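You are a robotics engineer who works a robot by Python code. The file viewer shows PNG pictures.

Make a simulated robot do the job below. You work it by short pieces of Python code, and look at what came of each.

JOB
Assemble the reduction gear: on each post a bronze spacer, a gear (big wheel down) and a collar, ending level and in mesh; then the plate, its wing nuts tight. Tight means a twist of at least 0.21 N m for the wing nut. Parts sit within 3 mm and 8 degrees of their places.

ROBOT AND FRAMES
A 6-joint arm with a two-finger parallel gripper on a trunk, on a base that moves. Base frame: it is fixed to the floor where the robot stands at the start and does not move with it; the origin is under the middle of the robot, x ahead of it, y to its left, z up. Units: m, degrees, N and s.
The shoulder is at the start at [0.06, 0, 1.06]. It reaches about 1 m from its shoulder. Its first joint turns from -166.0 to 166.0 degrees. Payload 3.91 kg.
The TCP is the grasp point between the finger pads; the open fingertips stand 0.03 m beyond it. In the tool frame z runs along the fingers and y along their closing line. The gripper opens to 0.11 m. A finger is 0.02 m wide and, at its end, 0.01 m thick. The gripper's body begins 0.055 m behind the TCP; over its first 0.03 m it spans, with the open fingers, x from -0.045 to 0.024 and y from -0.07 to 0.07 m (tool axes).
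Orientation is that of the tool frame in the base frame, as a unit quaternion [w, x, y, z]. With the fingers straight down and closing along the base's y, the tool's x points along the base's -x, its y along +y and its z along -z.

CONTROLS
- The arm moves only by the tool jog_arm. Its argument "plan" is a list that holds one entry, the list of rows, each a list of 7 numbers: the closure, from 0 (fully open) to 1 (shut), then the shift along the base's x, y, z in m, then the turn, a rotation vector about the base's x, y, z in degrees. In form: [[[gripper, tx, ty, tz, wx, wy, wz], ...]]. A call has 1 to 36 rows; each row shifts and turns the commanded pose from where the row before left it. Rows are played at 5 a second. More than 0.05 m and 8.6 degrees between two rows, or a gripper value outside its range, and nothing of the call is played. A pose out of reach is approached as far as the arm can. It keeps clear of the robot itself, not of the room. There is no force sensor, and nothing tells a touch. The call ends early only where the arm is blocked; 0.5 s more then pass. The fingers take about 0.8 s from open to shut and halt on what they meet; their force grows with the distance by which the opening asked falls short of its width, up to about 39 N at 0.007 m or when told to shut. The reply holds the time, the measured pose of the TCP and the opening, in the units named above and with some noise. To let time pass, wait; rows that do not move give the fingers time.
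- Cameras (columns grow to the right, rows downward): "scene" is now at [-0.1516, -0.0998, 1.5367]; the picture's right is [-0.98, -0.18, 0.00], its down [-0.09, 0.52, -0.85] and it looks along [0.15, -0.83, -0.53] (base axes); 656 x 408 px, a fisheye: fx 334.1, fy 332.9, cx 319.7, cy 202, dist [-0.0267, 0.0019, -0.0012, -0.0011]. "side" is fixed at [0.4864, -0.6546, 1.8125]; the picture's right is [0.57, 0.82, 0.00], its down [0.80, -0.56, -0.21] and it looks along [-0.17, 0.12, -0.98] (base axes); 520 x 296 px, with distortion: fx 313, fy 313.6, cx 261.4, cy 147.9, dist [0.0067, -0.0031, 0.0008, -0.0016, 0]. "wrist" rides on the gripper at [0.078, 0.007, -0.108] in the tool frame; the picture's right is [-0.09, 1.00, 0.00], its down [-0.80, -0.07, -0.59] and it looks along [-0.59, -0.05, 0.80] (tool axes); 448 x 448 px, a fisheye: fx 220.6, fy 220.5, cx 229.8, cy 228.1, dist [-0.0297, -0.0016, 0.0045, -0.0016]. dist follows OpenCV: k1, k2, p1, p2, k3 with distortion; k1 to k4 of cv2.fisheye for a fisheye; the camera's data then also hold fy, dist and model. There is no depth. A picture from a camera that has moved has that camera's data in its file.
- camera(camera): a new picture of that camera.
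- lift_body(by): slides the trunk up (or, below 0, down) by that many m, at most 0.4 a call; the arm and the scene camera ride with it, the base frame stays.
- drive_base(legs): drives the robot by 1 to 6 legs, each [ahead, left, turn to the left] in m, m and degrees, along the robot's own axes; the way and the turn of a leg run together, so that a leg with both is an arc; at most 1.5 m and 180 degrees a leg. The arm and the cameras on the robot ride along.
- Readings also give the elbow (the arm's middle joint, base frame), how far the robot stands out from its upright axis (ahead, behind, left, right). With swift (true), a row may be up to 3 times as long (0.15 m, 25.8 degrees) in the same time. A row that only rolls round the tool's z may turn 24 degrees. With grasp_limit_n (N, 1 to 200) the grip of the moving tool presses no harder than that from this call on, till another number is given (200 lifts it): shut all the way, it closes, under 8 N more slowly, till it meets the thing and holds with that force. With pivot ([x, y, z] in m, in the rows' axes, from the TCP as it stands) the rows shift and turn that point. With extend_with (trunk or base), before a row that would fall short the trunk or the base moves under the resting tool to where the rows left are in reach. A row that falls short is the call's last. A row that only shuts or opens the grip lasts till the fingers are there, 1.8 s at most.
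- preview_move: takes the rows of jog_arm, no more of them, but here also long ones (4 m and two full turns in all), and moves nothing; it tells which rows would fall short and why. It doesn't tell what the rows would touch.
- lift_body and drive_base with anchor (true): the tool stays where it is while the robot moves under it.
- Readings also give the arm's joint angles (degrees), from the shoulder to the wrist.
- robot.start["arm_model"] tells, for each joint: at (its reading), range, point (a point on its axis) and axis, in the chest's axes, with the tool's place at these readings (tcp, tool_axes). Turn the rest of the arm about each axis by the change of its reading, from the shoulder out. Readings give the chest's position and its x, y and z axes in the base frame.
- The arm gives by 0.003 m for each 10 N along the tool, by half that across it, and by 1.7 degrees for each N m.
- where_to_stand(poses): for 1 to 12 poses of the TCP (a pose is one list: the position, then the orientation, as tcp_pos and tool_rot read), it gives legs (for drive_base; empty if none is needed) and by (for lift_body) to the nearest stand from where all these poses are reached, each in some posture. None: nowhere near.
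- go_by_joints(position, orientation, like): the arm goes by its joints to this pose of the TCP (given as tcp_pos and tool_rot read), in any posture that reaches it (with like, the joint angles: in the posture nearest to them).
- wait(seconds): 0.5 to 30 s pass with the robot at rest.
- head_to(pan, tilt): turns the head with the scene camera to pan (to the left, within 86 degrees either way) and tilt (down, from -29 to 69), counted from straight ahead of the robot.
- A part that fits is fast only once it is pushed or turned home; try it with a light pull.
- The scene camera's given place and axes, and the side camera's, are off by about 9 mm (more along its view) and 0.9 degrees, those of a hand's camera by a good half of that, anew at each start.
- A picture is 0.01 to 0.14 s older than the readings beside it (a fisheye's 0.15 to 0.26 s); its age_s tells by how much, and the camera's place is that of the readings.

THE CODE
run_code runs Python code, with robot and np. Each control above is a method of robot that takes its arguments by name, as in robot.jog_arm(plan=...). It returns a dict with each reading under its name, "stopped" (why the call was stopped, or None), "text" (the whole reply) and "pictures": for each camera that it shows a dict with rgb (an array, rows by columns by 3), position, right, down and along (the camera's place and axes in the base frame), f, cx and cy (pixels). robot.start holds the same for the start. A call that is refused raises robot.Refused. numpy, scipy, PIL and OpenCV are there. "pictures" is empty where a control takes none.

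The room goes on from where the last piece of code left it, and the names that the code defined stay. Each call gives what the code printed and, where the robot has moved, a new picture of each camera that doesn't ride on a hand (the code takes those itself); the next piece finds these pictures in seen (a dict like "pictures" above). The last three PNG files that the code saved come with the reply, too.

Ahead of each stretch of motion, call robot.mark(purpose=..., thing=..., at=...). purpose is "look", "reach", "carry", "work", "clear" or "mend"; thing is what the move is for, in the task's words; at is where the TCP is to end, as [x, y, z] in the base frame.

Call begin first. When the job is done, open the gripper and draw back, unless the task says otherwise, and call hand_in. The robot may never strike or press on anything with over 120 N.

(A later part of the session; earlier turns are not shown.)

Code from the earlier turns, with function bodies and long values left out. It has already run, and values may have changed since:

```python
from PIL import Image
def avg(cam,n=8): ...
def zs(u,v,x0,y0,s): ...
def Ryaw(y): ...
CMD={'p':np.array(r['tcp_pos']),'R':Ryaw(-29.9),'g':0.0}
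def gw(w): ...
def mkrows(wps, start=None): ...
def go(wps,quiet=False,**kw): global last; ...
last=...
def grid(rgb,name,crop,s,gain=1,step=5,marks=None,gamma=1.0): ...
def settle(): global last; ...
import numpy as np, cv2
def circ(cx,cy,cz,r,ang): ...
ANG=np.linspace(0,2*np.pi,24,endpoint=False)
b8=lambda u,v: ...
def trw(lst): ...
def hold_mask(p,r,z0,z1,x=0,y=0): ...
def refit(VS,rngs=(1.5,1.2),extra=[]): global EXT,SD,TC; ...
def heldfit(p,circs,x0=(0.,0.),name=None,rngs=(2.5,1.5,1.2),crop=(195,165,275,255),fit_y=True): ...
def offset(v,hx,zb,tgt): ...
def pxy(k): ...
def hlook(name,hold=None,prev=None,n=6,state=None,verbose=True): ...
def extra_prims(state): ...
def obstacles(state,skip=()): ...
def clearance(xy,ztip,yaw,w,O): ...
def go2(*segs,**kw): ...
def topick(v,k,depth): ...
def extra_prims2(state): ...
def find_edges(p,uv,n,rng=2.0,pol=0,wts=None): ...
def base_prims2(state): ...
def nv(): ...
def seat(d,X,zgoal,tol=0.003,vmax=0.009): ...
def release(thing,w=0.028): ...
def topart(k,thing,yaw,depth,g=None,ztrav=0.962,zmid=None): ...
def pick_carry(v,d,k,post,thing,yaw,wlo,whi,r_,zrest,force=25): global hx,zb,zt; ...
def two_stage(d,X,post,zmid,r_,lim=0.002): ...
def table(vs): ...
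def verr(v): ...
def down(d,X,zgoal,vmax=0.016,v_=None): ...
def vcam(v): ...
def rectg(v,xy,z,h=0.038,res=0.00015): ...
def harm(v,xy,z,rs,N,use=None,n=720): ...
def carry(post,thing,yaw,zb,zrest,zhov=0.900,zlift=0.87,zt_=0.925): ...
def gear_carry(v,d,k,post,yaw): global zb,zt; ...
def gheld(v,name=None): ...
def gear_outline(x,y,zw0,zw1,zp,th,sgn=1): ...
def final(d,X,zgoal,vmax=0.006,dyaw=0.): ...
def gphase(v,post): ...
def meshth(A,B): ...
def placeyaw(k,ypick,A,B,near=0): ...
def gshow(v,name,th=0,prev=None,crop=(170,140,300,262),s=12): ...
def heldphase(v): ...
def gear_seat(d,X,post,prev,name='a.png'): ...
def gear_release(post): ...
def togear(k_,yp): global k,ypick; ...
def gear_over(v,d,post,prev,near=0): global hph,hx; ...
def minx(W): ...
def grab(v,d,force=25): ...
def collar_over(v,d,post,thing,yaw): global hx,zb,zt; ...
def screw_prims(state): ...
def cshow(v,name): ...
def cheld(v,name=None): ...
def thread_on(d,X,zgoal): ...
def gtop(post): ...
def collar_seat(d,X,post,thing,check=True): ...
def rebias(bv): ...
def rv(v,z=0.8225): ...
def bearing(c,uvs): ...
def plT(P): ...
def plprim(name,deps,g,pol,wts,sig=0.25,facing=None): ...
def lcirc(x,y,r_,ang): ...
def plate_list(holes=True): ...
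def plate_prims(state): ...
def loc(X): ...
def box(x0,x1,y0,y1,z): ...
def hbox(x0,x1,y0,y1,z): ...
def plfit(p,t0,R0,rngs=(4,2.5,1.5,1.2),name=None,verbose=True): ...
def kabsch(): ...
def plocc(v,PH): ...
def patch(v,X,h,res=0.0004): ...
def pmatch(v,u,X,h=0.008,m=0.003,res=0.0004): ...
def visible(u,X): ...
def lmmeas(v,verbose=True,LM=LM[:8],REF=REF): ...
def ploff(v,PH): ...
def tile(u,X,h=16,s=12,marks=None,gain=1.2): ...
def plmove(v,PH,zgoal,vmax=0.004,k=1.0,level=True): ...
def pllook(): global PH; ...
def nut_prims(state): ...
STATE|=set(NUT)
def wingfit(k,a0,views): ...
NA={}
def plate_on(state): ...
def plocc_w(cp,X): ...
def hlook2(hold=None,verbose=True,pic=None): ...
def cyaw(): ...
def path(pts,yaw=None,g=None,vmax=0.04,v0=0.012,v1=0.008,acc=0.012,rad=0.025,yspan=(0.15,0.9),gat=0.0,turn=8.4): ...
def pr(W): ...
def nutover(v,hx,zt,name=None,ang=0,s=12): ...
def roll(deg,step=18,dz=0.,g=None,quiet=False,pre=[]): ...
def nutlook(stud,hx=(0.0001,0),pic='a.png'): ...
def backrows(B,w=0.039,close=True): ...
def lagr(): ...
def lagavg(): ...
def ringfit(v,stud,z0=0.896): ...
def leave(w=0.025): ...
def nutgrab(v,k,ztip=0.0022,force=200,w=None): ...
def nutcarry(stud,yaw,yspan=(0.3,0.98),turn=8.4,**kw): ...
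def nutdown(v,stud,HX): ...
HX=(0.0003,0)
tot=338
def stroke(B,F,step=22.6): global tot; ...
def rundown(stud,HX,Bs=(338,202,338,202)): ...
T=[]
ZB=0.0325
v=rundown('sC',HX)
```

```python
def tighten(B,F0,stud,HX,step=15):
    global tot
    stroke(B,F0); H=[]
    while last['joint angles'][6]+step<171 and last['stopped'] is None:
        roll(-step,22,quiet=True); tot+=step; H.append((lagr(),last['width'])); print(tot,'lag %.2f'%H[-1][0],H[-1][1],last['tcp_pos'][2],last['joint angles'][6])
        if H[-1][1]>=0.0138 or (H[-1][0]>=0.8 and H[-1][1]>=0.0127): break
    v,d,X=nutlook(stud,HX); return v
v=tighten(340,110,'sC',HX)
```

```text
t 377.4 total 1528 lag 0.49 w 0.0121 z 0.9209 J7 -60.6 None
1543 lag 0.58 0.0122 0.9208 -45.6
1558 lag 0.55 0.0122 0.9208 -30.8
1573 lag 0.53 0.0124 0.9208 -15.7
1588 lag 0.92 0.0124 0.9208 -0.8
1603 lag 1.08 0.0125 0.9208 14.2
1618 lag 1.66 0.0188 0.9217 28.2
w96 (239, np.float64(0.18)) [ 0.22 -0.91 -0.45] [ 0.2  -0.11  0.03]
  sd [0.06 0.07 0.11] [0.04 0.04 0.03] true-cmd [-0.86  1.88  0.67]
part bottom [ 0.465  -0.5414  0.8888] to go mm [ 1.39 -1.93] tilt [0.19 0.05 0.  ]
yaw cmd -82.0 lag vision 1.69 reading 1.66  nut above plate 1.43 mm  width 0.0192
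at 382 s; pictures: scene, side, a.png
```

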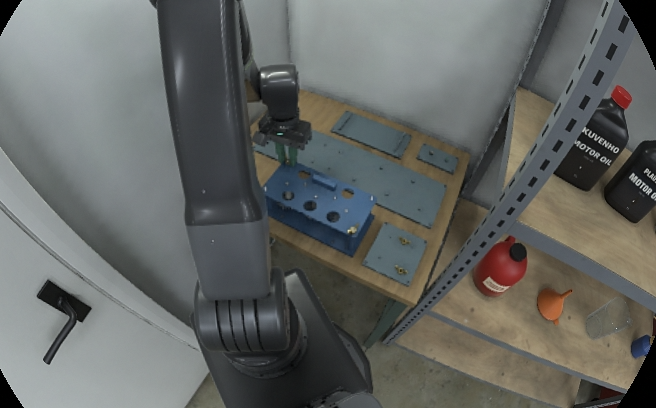

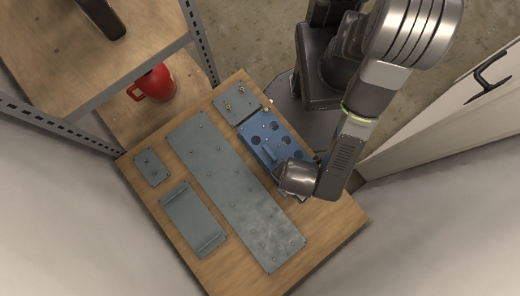

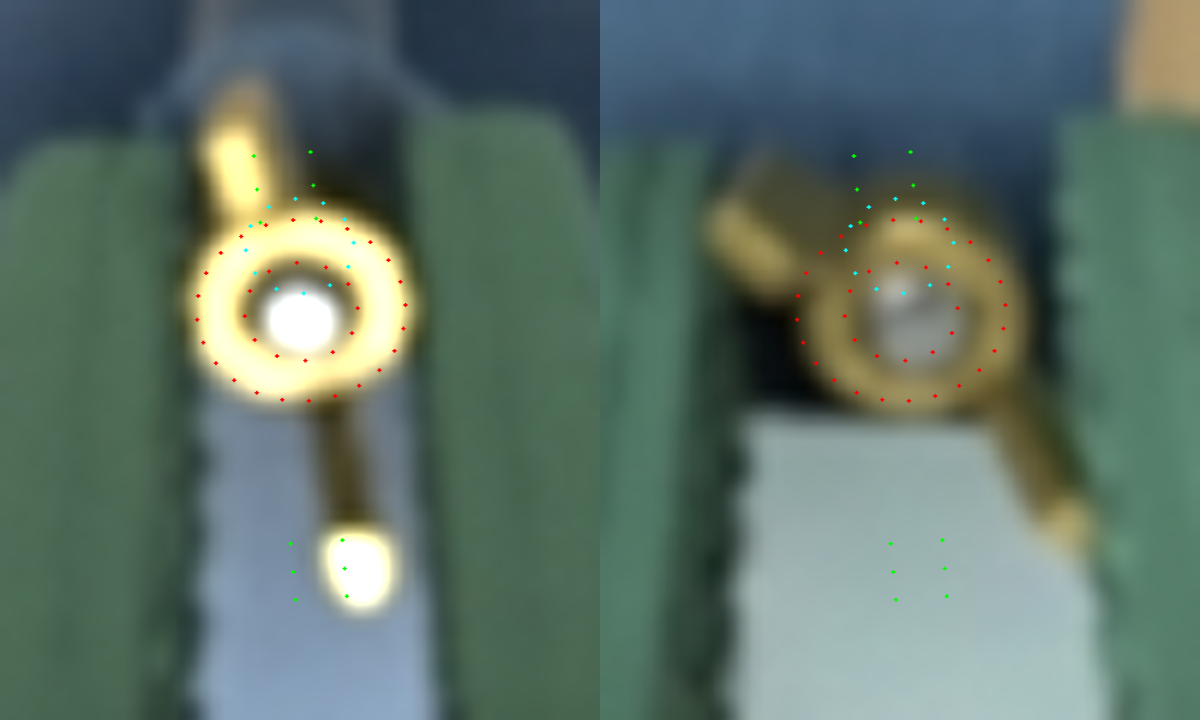

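```python
STATE.add('NsC')
for nm,L in {'pegA(n1)':[('w73',(676,341)),('w89',(728,405))],'pegB':[('w73',(433,377)),('w89',(541,546))],'pegC':[('w73',(480,572)),('w75',(862,245)),('w89',(679,681))],'pegD':[('w75',(890,411)),('w89',(854,570))]}.items():
    print(nm,trw([(u,zs(*uv,0,0,3)) for u,uv in L]))
T=[]
for u in ['w73','w74','w89','w90','w75','w78','w79','w45']:
    X=np.r_[pxy('n1')+[0,-0.004],0.812]; T.append(tile(u,X,18,10,[(circ(*pxy('n1'),0.8152,0.0061,ANG)[0],(255,0,0))],gain=1.6))
Image.fromarray(np.vstack([np.hstack(T[:4]),np.hstack(T[4:])])).save('a.png')
```

```text
pegA(n1) (array([ 0.1073, -0.4777,  0.8061]), array([-0.2, -0.1,  0.2, -0. ]))
pegB (array([ 0.1102, -0.5436,  0.8054]), array([-0.3, -0.1,  0.3, -0. ]))
pegC (array([ 0.1691, -0.5378,  0.8097]), array([ 0.1, -0.2, -0.1,  0.2, -0.2,  0.3]))
pegD (array([ 0.1656, -0.4741,  0.8095]), array([-0. ,  0.1, -0.2,  0. ]))
at 382 s; pictures: a.png
```

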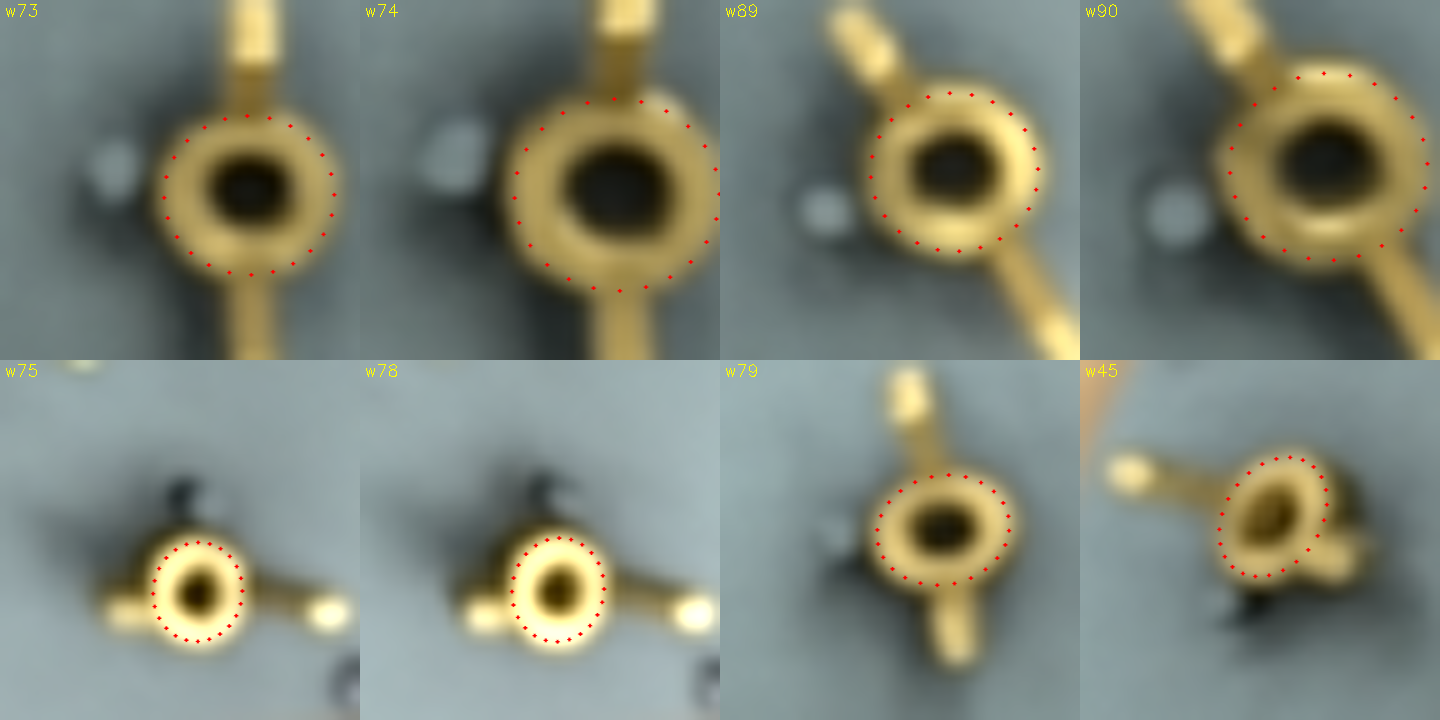

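```python
leave(0.029)
k='n4'; q=pxy(k); robot.mark(purpose='reach',thing='wing nut',at=[float(q[0]),float(q[1]),0.839]); p=CMD['p']
W=path([[p[0],p[1],0.96],[q[0]+0.005,q[1],0.958],[q[0],q[1]-0.001,0.90],[q[0],q[1]-0.001,0.866]],yaw=NA[k]-180,v0=0.008,v1=0.005,acc=0.009,rad=0.03,yspan=(0.12,0.9),g=gw(0.022),gat=0.06); pr(W); print(minx(W))
go(W); settle(); v=hlook2(pic='a.png')
```

```text
[[   0.466   -0.544    0.928  -82.   ]
 [   0.466   -0.544    0.944  -83.   ]
 [   0.451   -0.544    0.959  -91.   ]
 [   0.418   -0.543    0.96   -99.   ]
 [   0.382   -0.543    0.959 -107.   ]
 [   0.345   -0.543    0.959 -115.   ]
 [   0.308   -0.542    0.959 -123.   ]
 [   0.272   -0.542    0.959 -131.   ]
 [   0.235   -0.542    0.959 -139.   ]
 [   0.198   -0.541    0.958 -147.   ]
 [   0.162   -0.541    0.958 -155.   ]
 [   0.138   -0.541    0.934 -163.   ]
 [   0.135   -0.542    0.905 -171.   ]
 [   0.134   -0.542    0.883 -179.   ]
 [   0.134   -0.542    0.871  178.   ]
 [   0.134   -0.542    0.866  178.   ]]
[0.383, 0.383, 0.37, 0.332, 0.291, 0.252, 0.214, 0.178, 0.145, 0.113, 0.082, 0.066, 0.072, 0.082, 0.082, 0.082]
t 387.0 tcp [ 0.1351 -0.5407  0.867 ] err(mm) [0.8 1.2 1. ] yaw 178.28 rot err [ 0.    0.11 -0.  ] w 0.0222 J [69.3, 42.4, 0.0, 109.2, -0.2, 28.3, 82.6] stopped None
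w97 (132, np.float64(0.23)) [ 2.1  -0.54 -2.11] [-0.04 -0.08  0.16]
  sd [0.13 0.09 0.12] [0.04 0.09 0.05] true-cmd [ 2.99  0.65 -1.21]
at 388 s; pictures: scene, side, a.png
```

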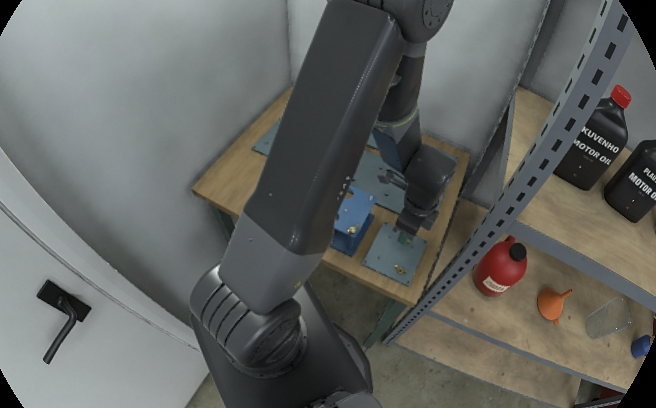

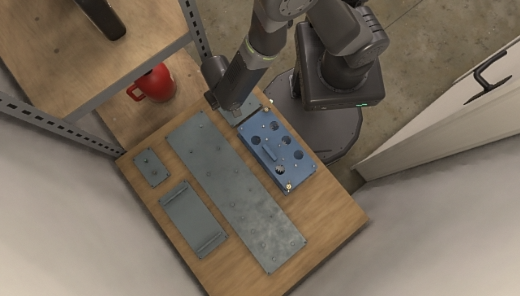

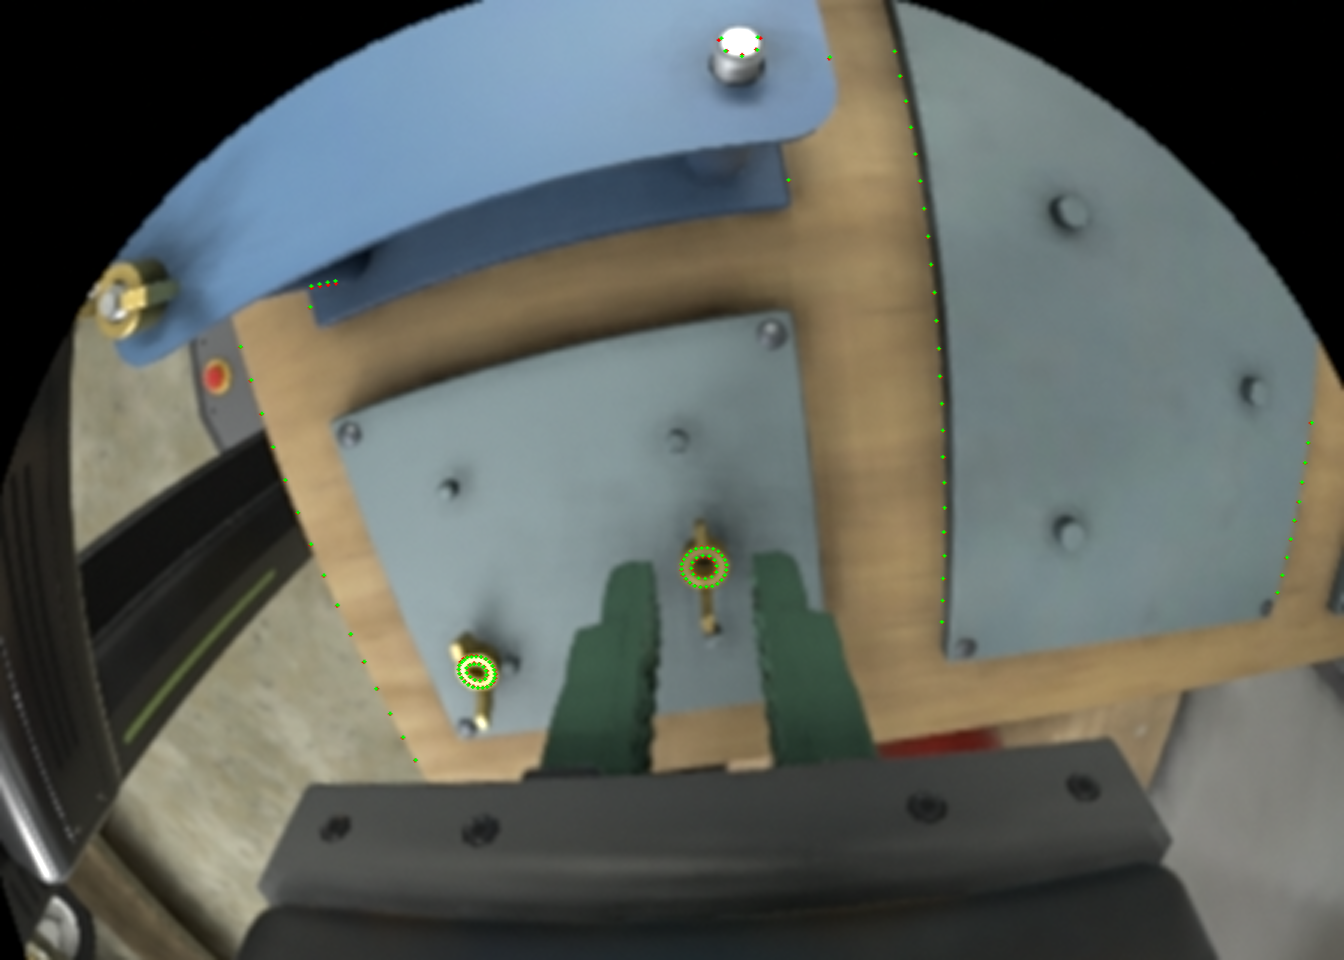

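```python
v,h=nutgrab(v,'n4')
```

```text
d [ -2.98   0.37 -25.68] e [ 0.46 -0.05 -0.37]
t 389.5 tcp [ 0.1325 -0.5396  0.8394] err(mm) [ 0.7  2.  -0.5] yaw 178.28 rot err [ 0.11 -0.   -0.  ] w 0.0112 J [69.9, 46.3, 0.0, 109.2, -0.2, 24.5, 82.0] stopped None
w98 (89, np.float64(0.26)) [ 1.53  0.17 -0.35] [0.11 0.01 0.11]
  sd [0.12 0.11 0.11] [0.07 0.08 0.05] true-cmd [ 2.24  2.06 -0.8 ]
nut top in hand [ 0.32  1.41 23.98]
at 390 s; pictures: scene, side, a.png
```

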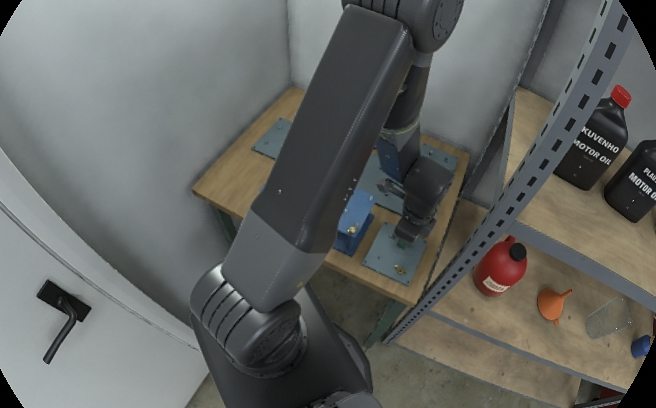

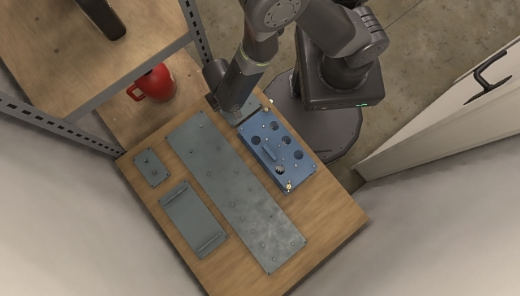

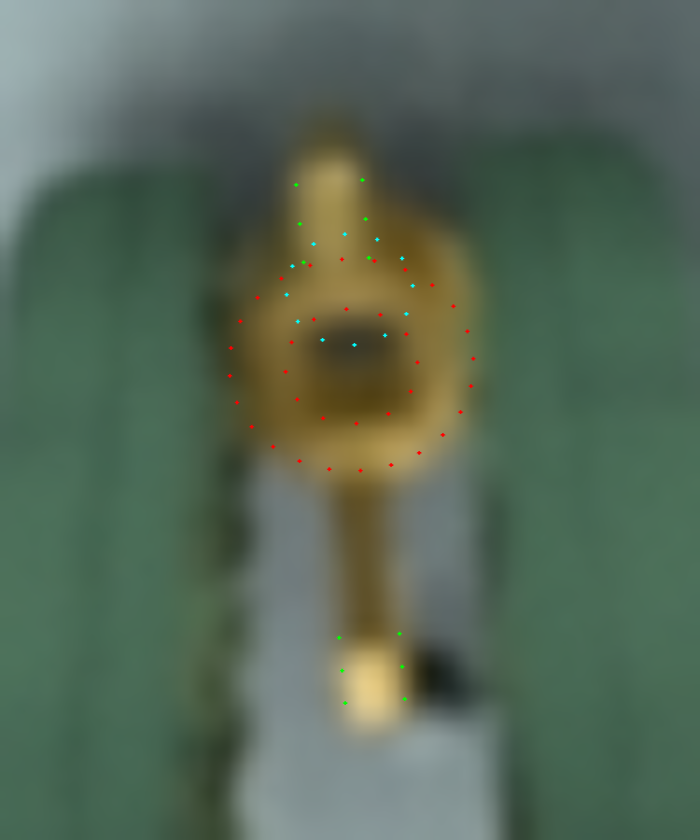

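```python
ZB=0.0322; stud='sB'; q=pxy(stud); p=CMD['p']
def nutcarry2(stud,yaw,yspan,turn=17):
    q=pxy(stud); p=CMD['p']; robot.mark(purpose='carry',thing='wing nut',at=[float(q[0]),float(q[1]),0.891+ZB])
    W=path([[p[0],p[1],0.90],[p[0]+0.025,p[1],0.958],[q[0],q[1]-0.001,0.96],[q[0],q[1]-0.001,0.904+ZB]],yaw=yaw,v0=0.006,v1=0.003,acc=0.004,yspan=yspan,rad=0.03,turn=turn); pr(W); print(minx(W))
    rows=mkrows(W)[0]; print(len(rows),robot.preview_move(plan=[rows])['text'][:200]); return W
W=nutcarry2('sB',86,(0.15,1.0),turn=19)
```

```text
[[   0.132   -0.542    0.843  178.   ]
 [   0.132   -0.542    0.847  178.   ]
 [   0.132   -0.542    0.854  178.   ]
 [   0.132   -0.542    0.862 -174.   ]
 [   0.132   -0.542    0.872 -164.   ]
 [   0.132   -0.542    0.884 -151.   ]
 [   0.134   -0.542    0.897 -137.   ]
 [   0.138   -0.542    0.912 -121.   ]
 [   0.144   -0.542    0.928 -104.   ]
 [   0.153   -0.542    0.944  -86.   ]
 [   0.167   -0.544    0.955  -68.   ]
 [   0.184   -0.546    0.959  -49.   ]
 [   0.2     -0.549    0.959  -31.   ]
 [   0.214   -0.552    0.959  -12.   ]
 [   0.226   -0.554    0.959    6.   ]
 [   0.236   -0.555    0.957   23.   ]
 [   0.243   -0.557    0.953   39.   ]
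 [   0.243   -0.557    0.946   53.   ]
 [   0.243   -0.557    0.941   66.   ]
 [   0.243   -0.557    0.938   77.   ]
 [   0.243   -0.557    0.936   86.   ]]
[0.079, 0.079, 0.079, 0.074, 0.061, 0.05, 0.043, 0.044, 0.054, 0.071, 0.082, 0.097, 0.095, 0.102, 0.113, 0.121, 0.135, 0.149, 0.158, 0.158, 0.161]
21 every row is in reach
at 390 s; pictures: scene, side
```

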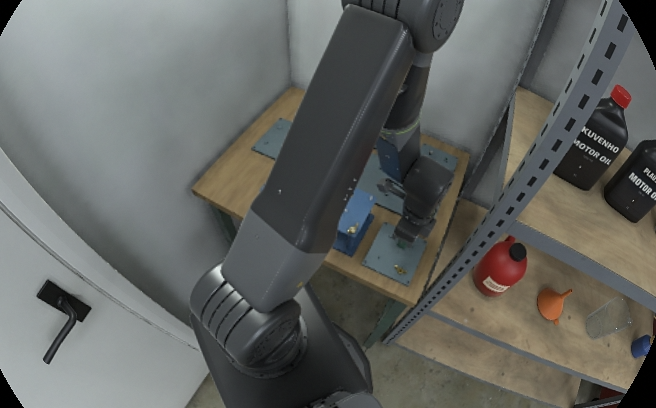

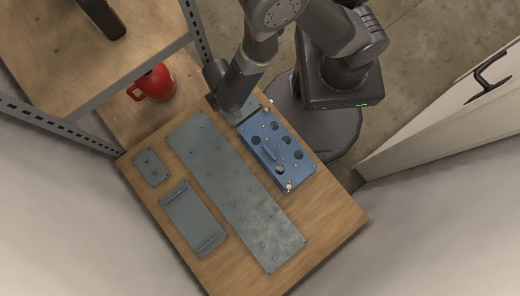

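```python
go(W,swift=True); settle(); u=v; v=hlook2(hold=(0.016,0.014,0.033),pic='b.png')
HX=(0.0002,0); d,X=offset(v,HX,ZB,pxy('sB'))
Image.fromarray(np.hstack([nutover(w,HX,ZB-0.0082,s=12) for w in(u,v)])).save('a.png')
```

```text
t 394.6 tcp [ 0.2428 -0.555   0.9357] err(mm) [-0.2  1.7 -0.5] yaw 86.03 rot err [-0.17 -0.16  0.03] w 0.0112 J [53.1, 31.7, 0.0, 109.0, 0.0, 39.0, -169.1] stopped None
w99 (208, np.float64(0.22)) [ 0.54 -0.73  0.63] [-0.07  0.09 -0.01]
  sd [0.14 0.15 0.15] [0.07 0.04 0.03] true-cmd [0.36 1.09 0.23]
part bottom [ 0.2434 -0.556   0.9042] to go mm [-0.38  0.24] tilt [-0.24 -0.07  0.  ]
at 395 s; pictures: scene, side, b.png, a.png
```

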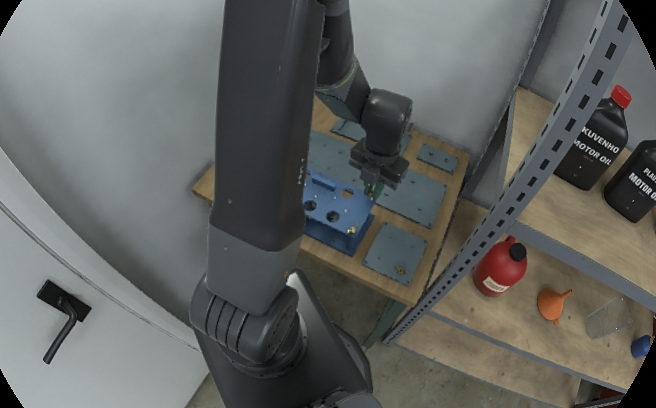

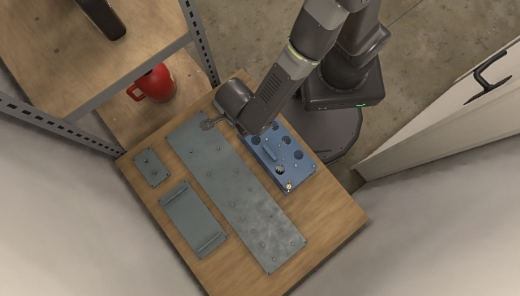

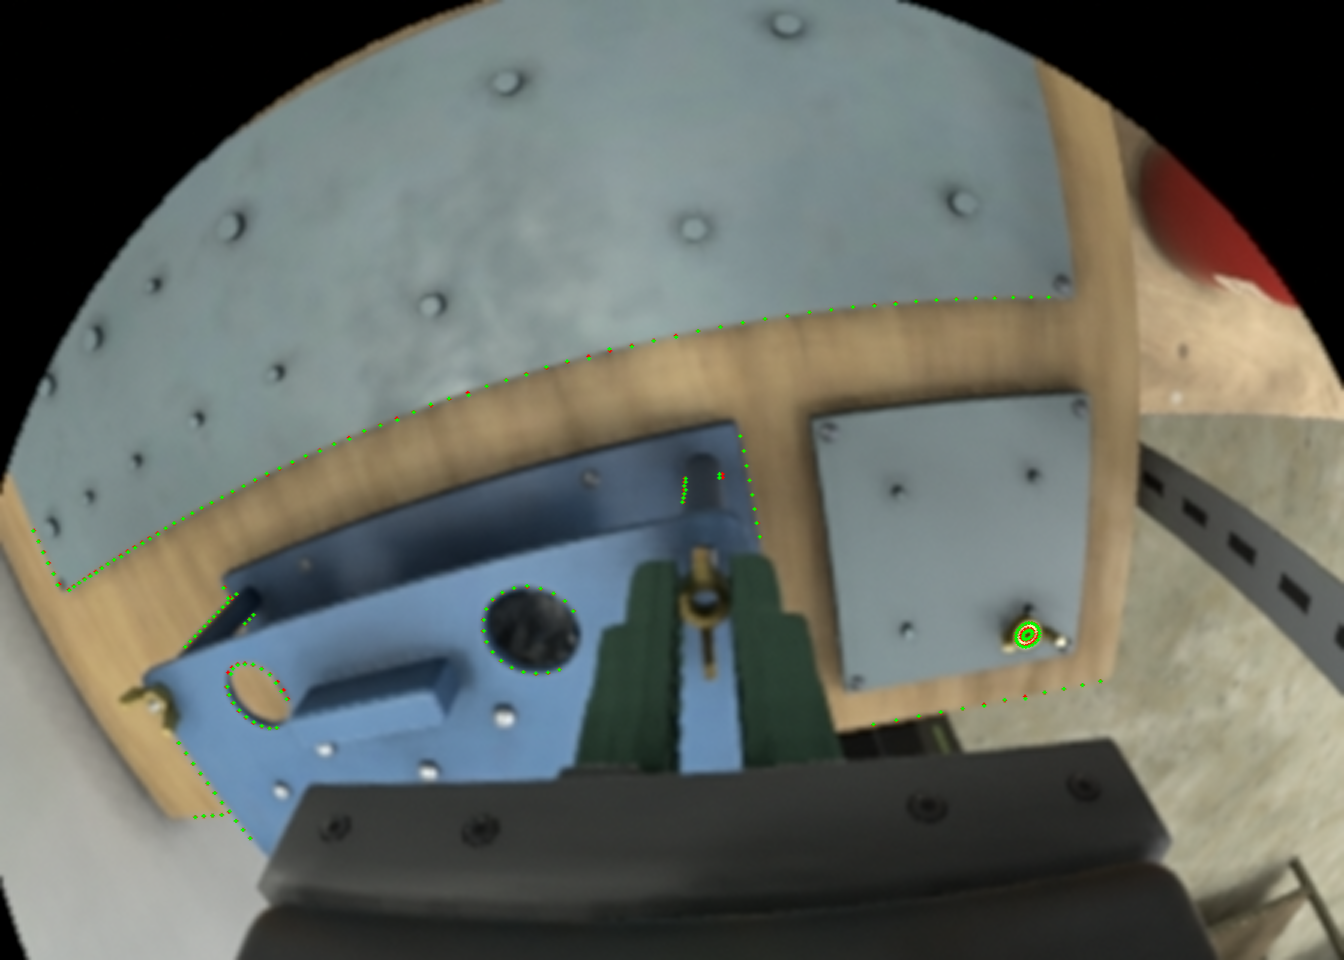

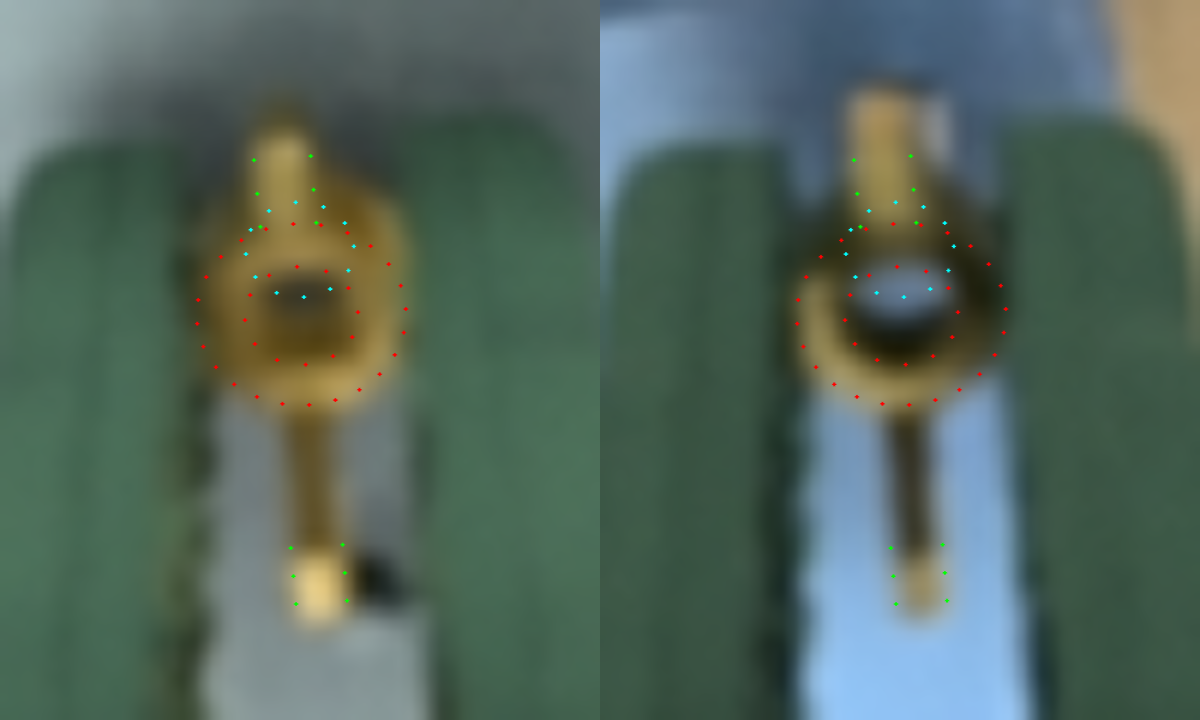

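```python
v=nutdown(v,'sB',HX); d,X=offset(v,HX,ZB,pxy('sB'))
if 0.8893<X[2]<0.8910:
    roll(-338,22.6); tot=338; v,d,X=nutlook('sB',HX,pic='b.png'); print(ringfit(v,'sB',0.897))
```

```text
part bottom [ 0.2434 -0.556   0.9042] to go mm [-0.38  0.24] tilt [-0.24 -0.07  0.  ]
t 396.6 tcp [ 0.2417 -0.554   0.9262] err(mm) [-0.9  2.5  0.4] yaw 85.79 rot err [-0.17 -0.16 -0.21] w 0.0112 J [53.2, 33.1, 0.0, 109.4, 0.1, 37.2, -169.0] stopped None
w100 (209, np.float64(0.21)) [ 1.29 -1.18  0.2 ] [-0.07  0.05  0.01]
  sd [0.12 0.13 0.14] [0.06 0.04 0.02] true-cmd [0.38 1.3  0.63]
part bottom [ 0.243  -0.5555  0.8942] to go mm [-0.04 -0.21] tilt [-0.24 -0.1   0.  ]
t 397.8 tcp [ 0.2424 -0.556   0.9228] err(mm) [-0.2  0.6  2.9] yaw 85.79 rot err [-0.16  0.01 -0.21] w 0.0112 J [53.1, 33.7, 0.0, 109.3, -0.1, 36.7, -168.8] stopped None
w101 (210, np.float64(0.23)) [0.53 0.4  0.2 ] [-0.05  0.    0.02]
  sd [0.13 0.13 0.14] [0.06 0.04 0.02] true-cmd [0.35 1.02 3.13]
part bottom [ 0.2429 -0.5559  0.8908] to go mm [0.08 0.2 ] tilt [-0.22  0.01  0.  ]
{'tip': (np.float64(0.8978), np.float64(1.73), 23), 'bore': (np.float64(0.9), np.float64(3.12), 23), 'rim': (np.float64(0.8988), np.float64(6.21), 20)}
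part bottom [ 0.2429 -0.5559  0.8908] to go mm [0.08 0.2 ] tilt [-0.22  0.01  0.  ]
t 401.9 tcp [ 0.2421 -0.5548  0.9213] err(mm) [-0.5  1.8  1.4] yaw 107.98 rot err [ 0.04  0.25 -0.02] w 0.0112 J [53.1, 33.9, 0.0, 109.3, -0.2, 36.7, 169.2] stopped None
w102 (234, np.float64(0.22)) [ 0.75 -1.12  0.87] [-0.1  -0.17  0.  ]
  sd [0.09 0.12 0.14] [0.06 0.05 0.03] true-cmd [0.28 0.7  2.31]
part bottom [ 0.2429 -0.5561  0.89  ] to go mm [0.12 0.43] tilt [-0.06  0.08 -0.  ]
yaw cmd -252.0 lag vision -0.02 reading -0.02  nut above plate 2.65 mm  width 0.0112
{'tip': (np.float64(0.8973), np.float64(1.68), 24), 'bore': (np.float64(0.898), np.float64(3.82), 24), 'rim': (np.float64(0.8982), np.float64(5.82), 24)}
at 402 s; pictures: scene, side, a.png, b.png
```

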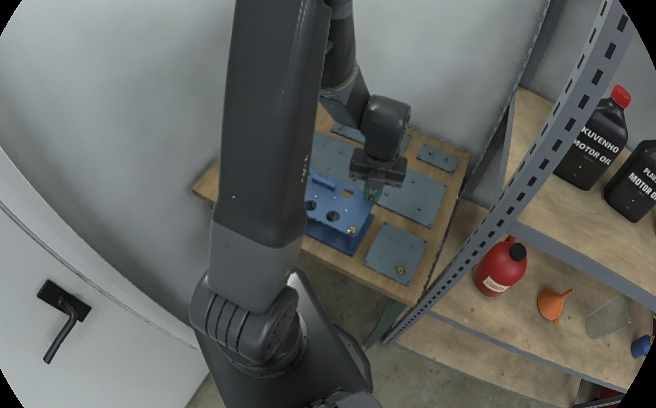

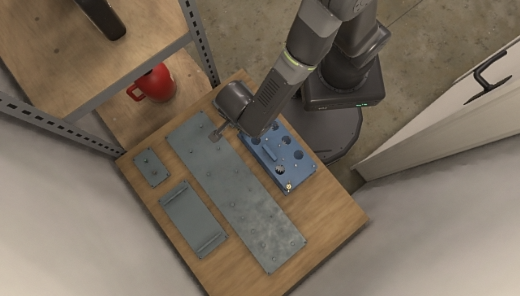

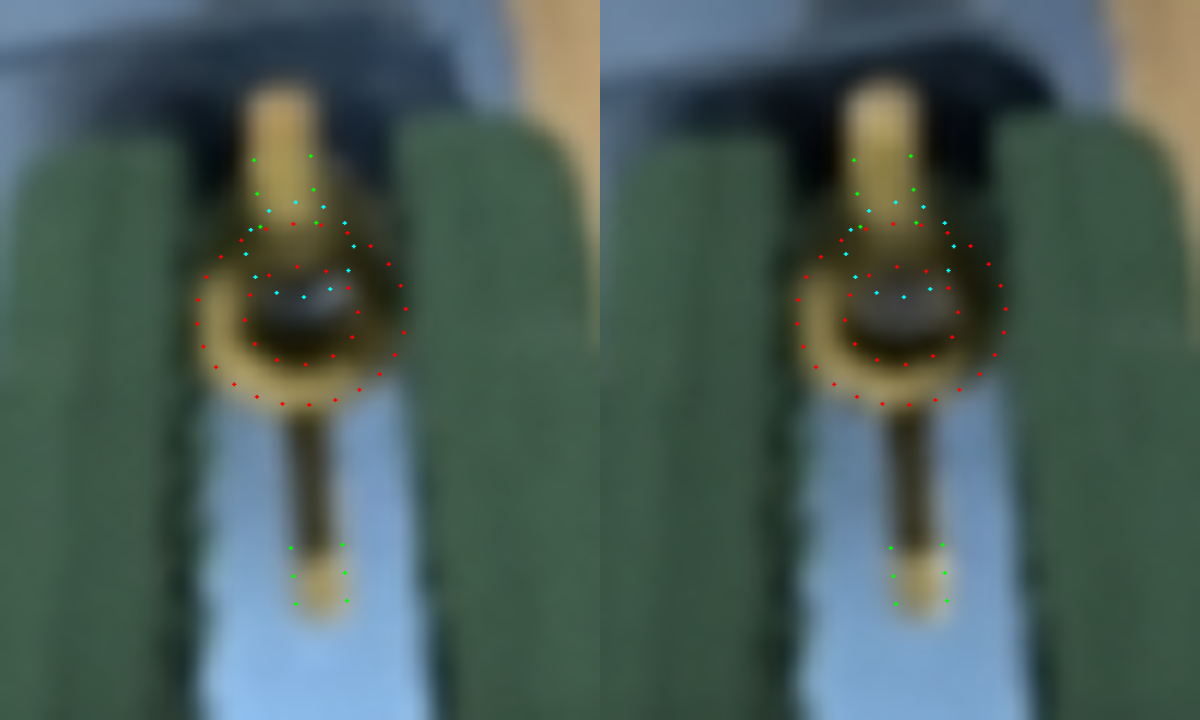

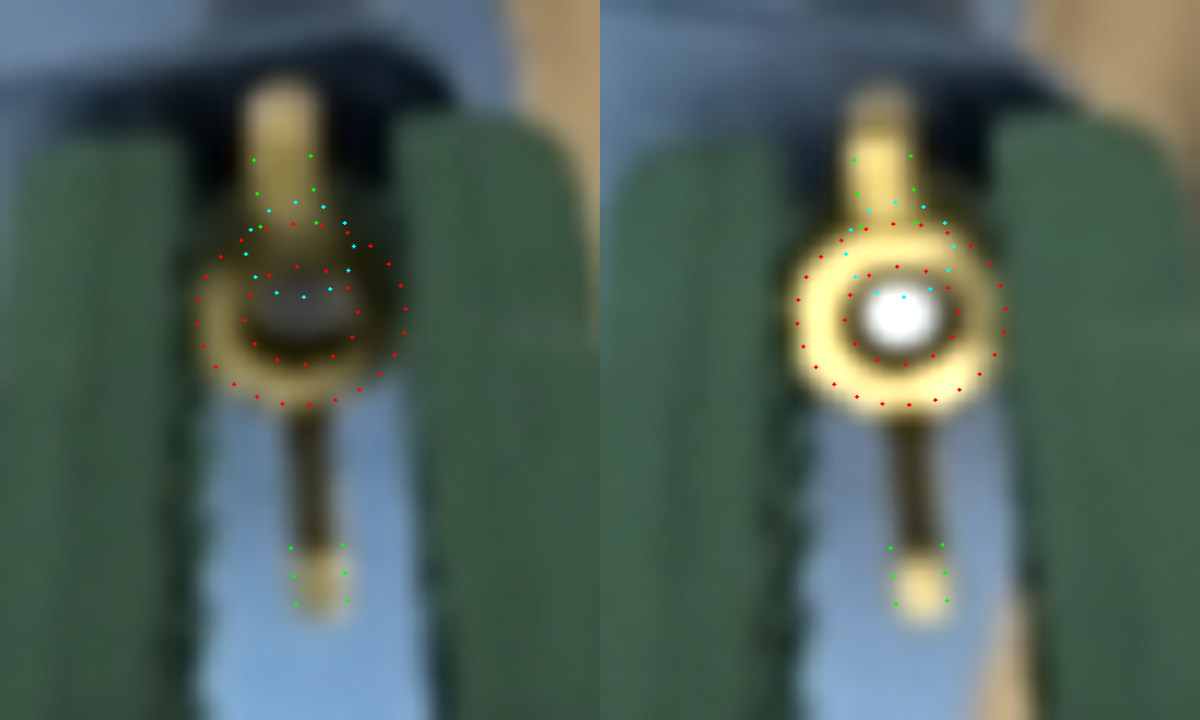

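```python
T=[]; ZB=0.0325; v=rundown('sB',HX)
```

```text
t 411.6 total 676 lag 0.14 w 0.0124 z 0.9199 J7 169.0 None
t 418.4 total 878 lag -0.18 w 0.0113 z 0.9183 J7 168.9 None
t 427.5 total 1216 lag -0.18 w 0.0121 z 0.9188 J7 169.0 None
t 434.5 total 1418 lag 0.07 w 0.0118 z 0.9191 J7 168.7 None
w103 (223, np.float64(0.22)) [ 1.58 -0.99  0.8 ] [ 0.01  0.05 -0.02]
  sd [0.09 0.12 0.15] [0.06 0.05 0.03] true-cmd [0.21 0.53 0.03]
part bottom [ 0.2429 -0.5563  0.8874] to go mm [0.08 0.54] tilt [ 0.04 -0.11 -0.  ]
yaw cmd -252.0 lag vision 0.05 reading 0.07  nut above plate 0.07 mm  width 0.0118
{'tip': (np.float64(0.8971), np.float64(1.68), 24), 'bore': (np.float64(0.8953), np.float64(3.74), 24), 'rim': (np.float64(0.8954), np.float64(5.7), 24)}
at 435 s; pictures: scene, side, b.png, a.png
```

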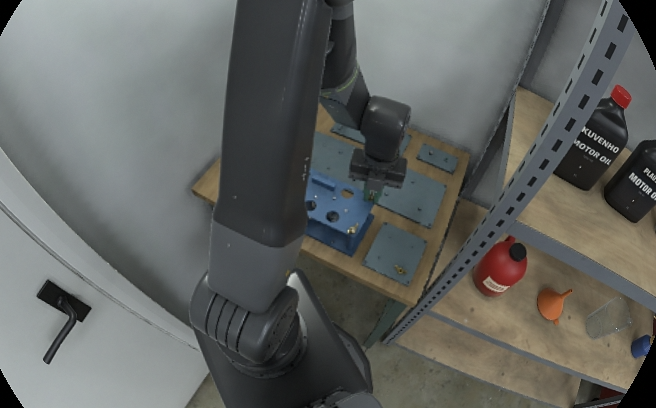

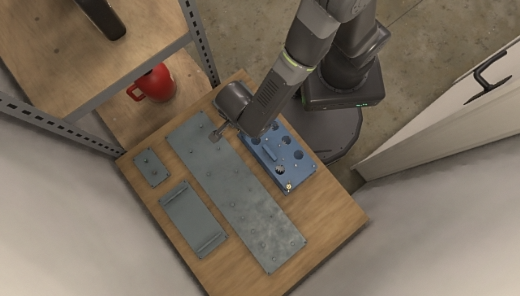

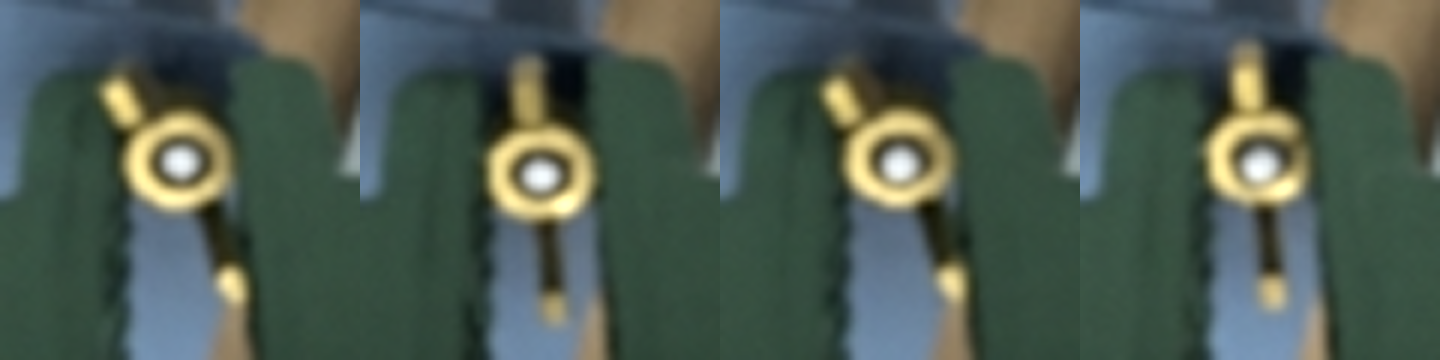

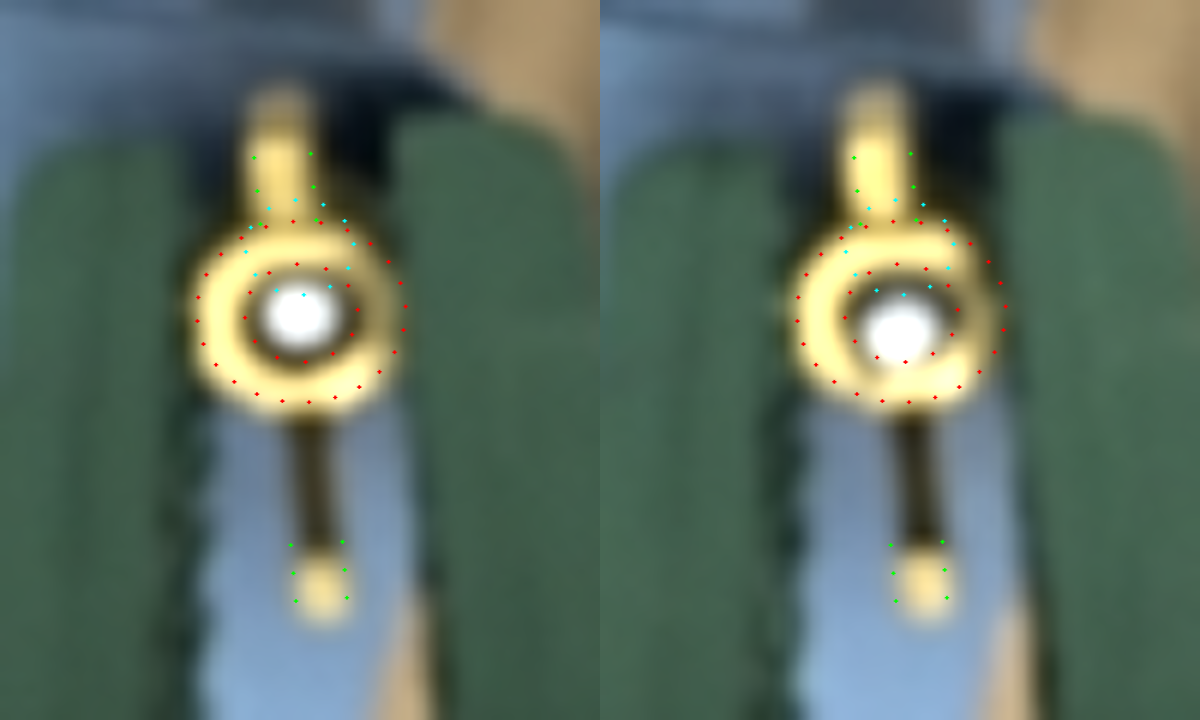

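```python
v=tighten(338,150,'sB',HX,step=12)
```

```text
t 442.8 total 1568 lag 0.40 w 0.0125 z 0.9194 J7 -19.5 None
1580 lag 0.54 0.0125 0.9194 -7.3
1592 lag 1.08 0.0126 0.9194 4.0
1604 lag 0.83 0.0128 0.9194 15.9
w104 (219, np.float64(0.21)) [1.4  0.43 0.45] [0.15 0.02 0.17]
  sd [0.07 0.07 0.1 ] [0.05 0.04 0.03] true-cmd [ 0.53  1.15 -0.02]
part bottom [ 0.2433 -0.5553  0.8874] to go mm [-0.31 -0.42] tilt [-0.04 -0.29 -0.  ]
yaw cmd -100.0 lag vision 0.67 reading 0.51  nut above plate 0.02 mm  width 0.0127
at 445 s; pictures: scene, side, a.png
```

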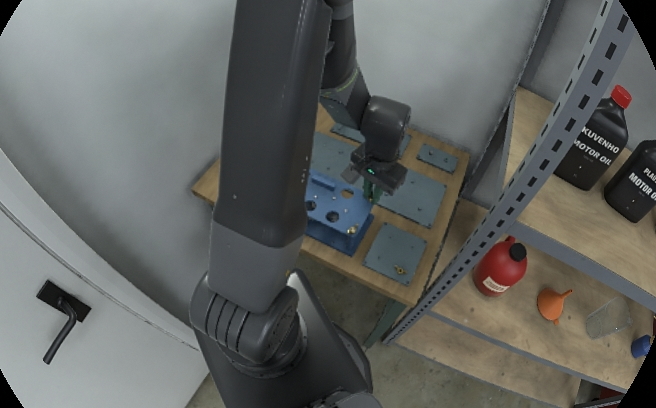

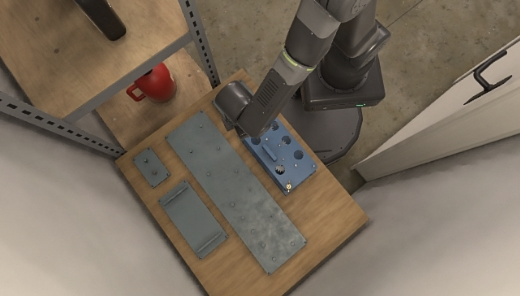

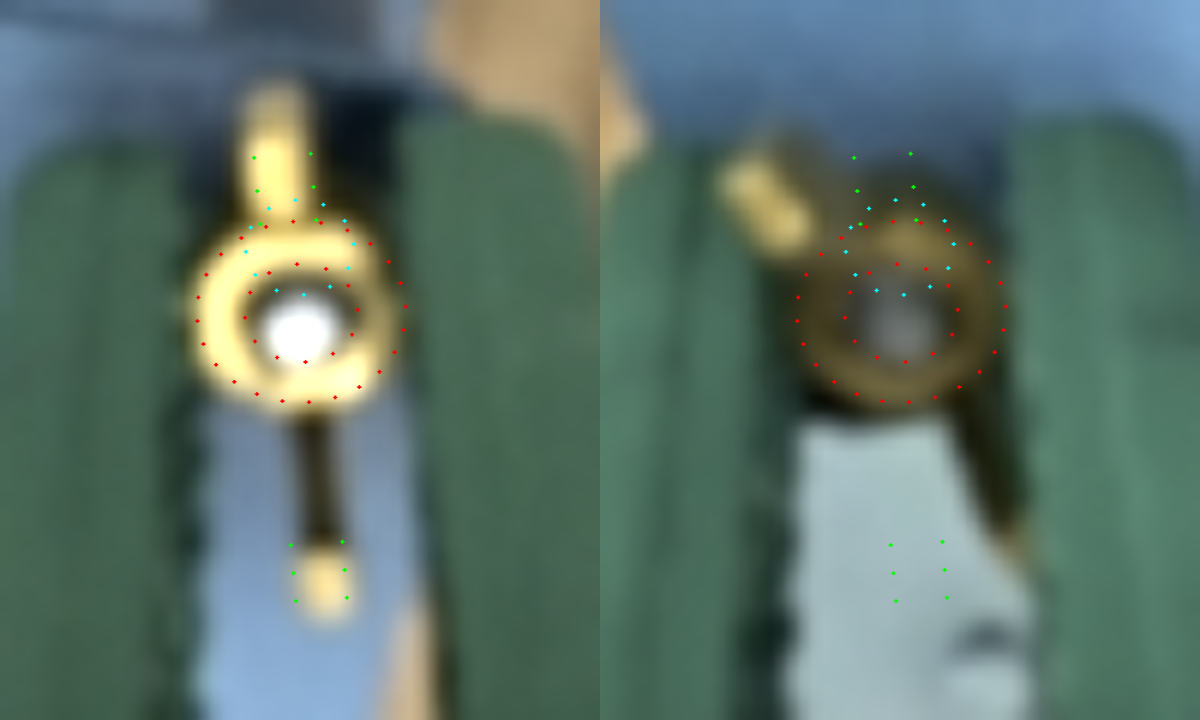

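```python
def firm(stud,HX,step=8,n=8):
    global tot
    for i in range(n):
        if last['joint angles'][6]+step>171 or last['stopped']: break
        roll(-step,22,quiet=True); tot+=step; print(tot,'lag %.2f'%lagr(),last['width'],last['tcp_pos'][2],last['joint angles'][6])
        if last['width']>=0.0137 or lagr()>1.35: break
    return nutlook(stud,HX)[0]
v=firm('sB',HX)
```

```text
1612 lag 1.07 0.0128 0.9194 24.1
1620 lag 1.25 0.0127 0.9194 31.6
1628 lag 1.13 0.0128 0.9194 40.1
1636 lag 1.29 0.0128 0.9194 47.9
1644 lag 1.33 0.0129 0.9194 56.0
1652 lag 0.99 0.0144 0.9194 64.4
w105 (202, np.float64(0.15)) [2.1  0.18 0.59] [-0.02 -0.11  0.12]
  sd [0.07 0.07 0.09] [0.03 0.05 0.03] true-cmd [1.23 1.1  0.12]
part bottom [ 0.2439 -0.5554  0.8875] to go mm [-0.9  -0.32] tilt [ 0.02  0.15 -0.  ]
yaw cmd -148.0 lag vision 1.11 reading 0.99  nut above plate 0.16 mm  width 0.0144
at 449 s; pictures: scene, side, a.png
```

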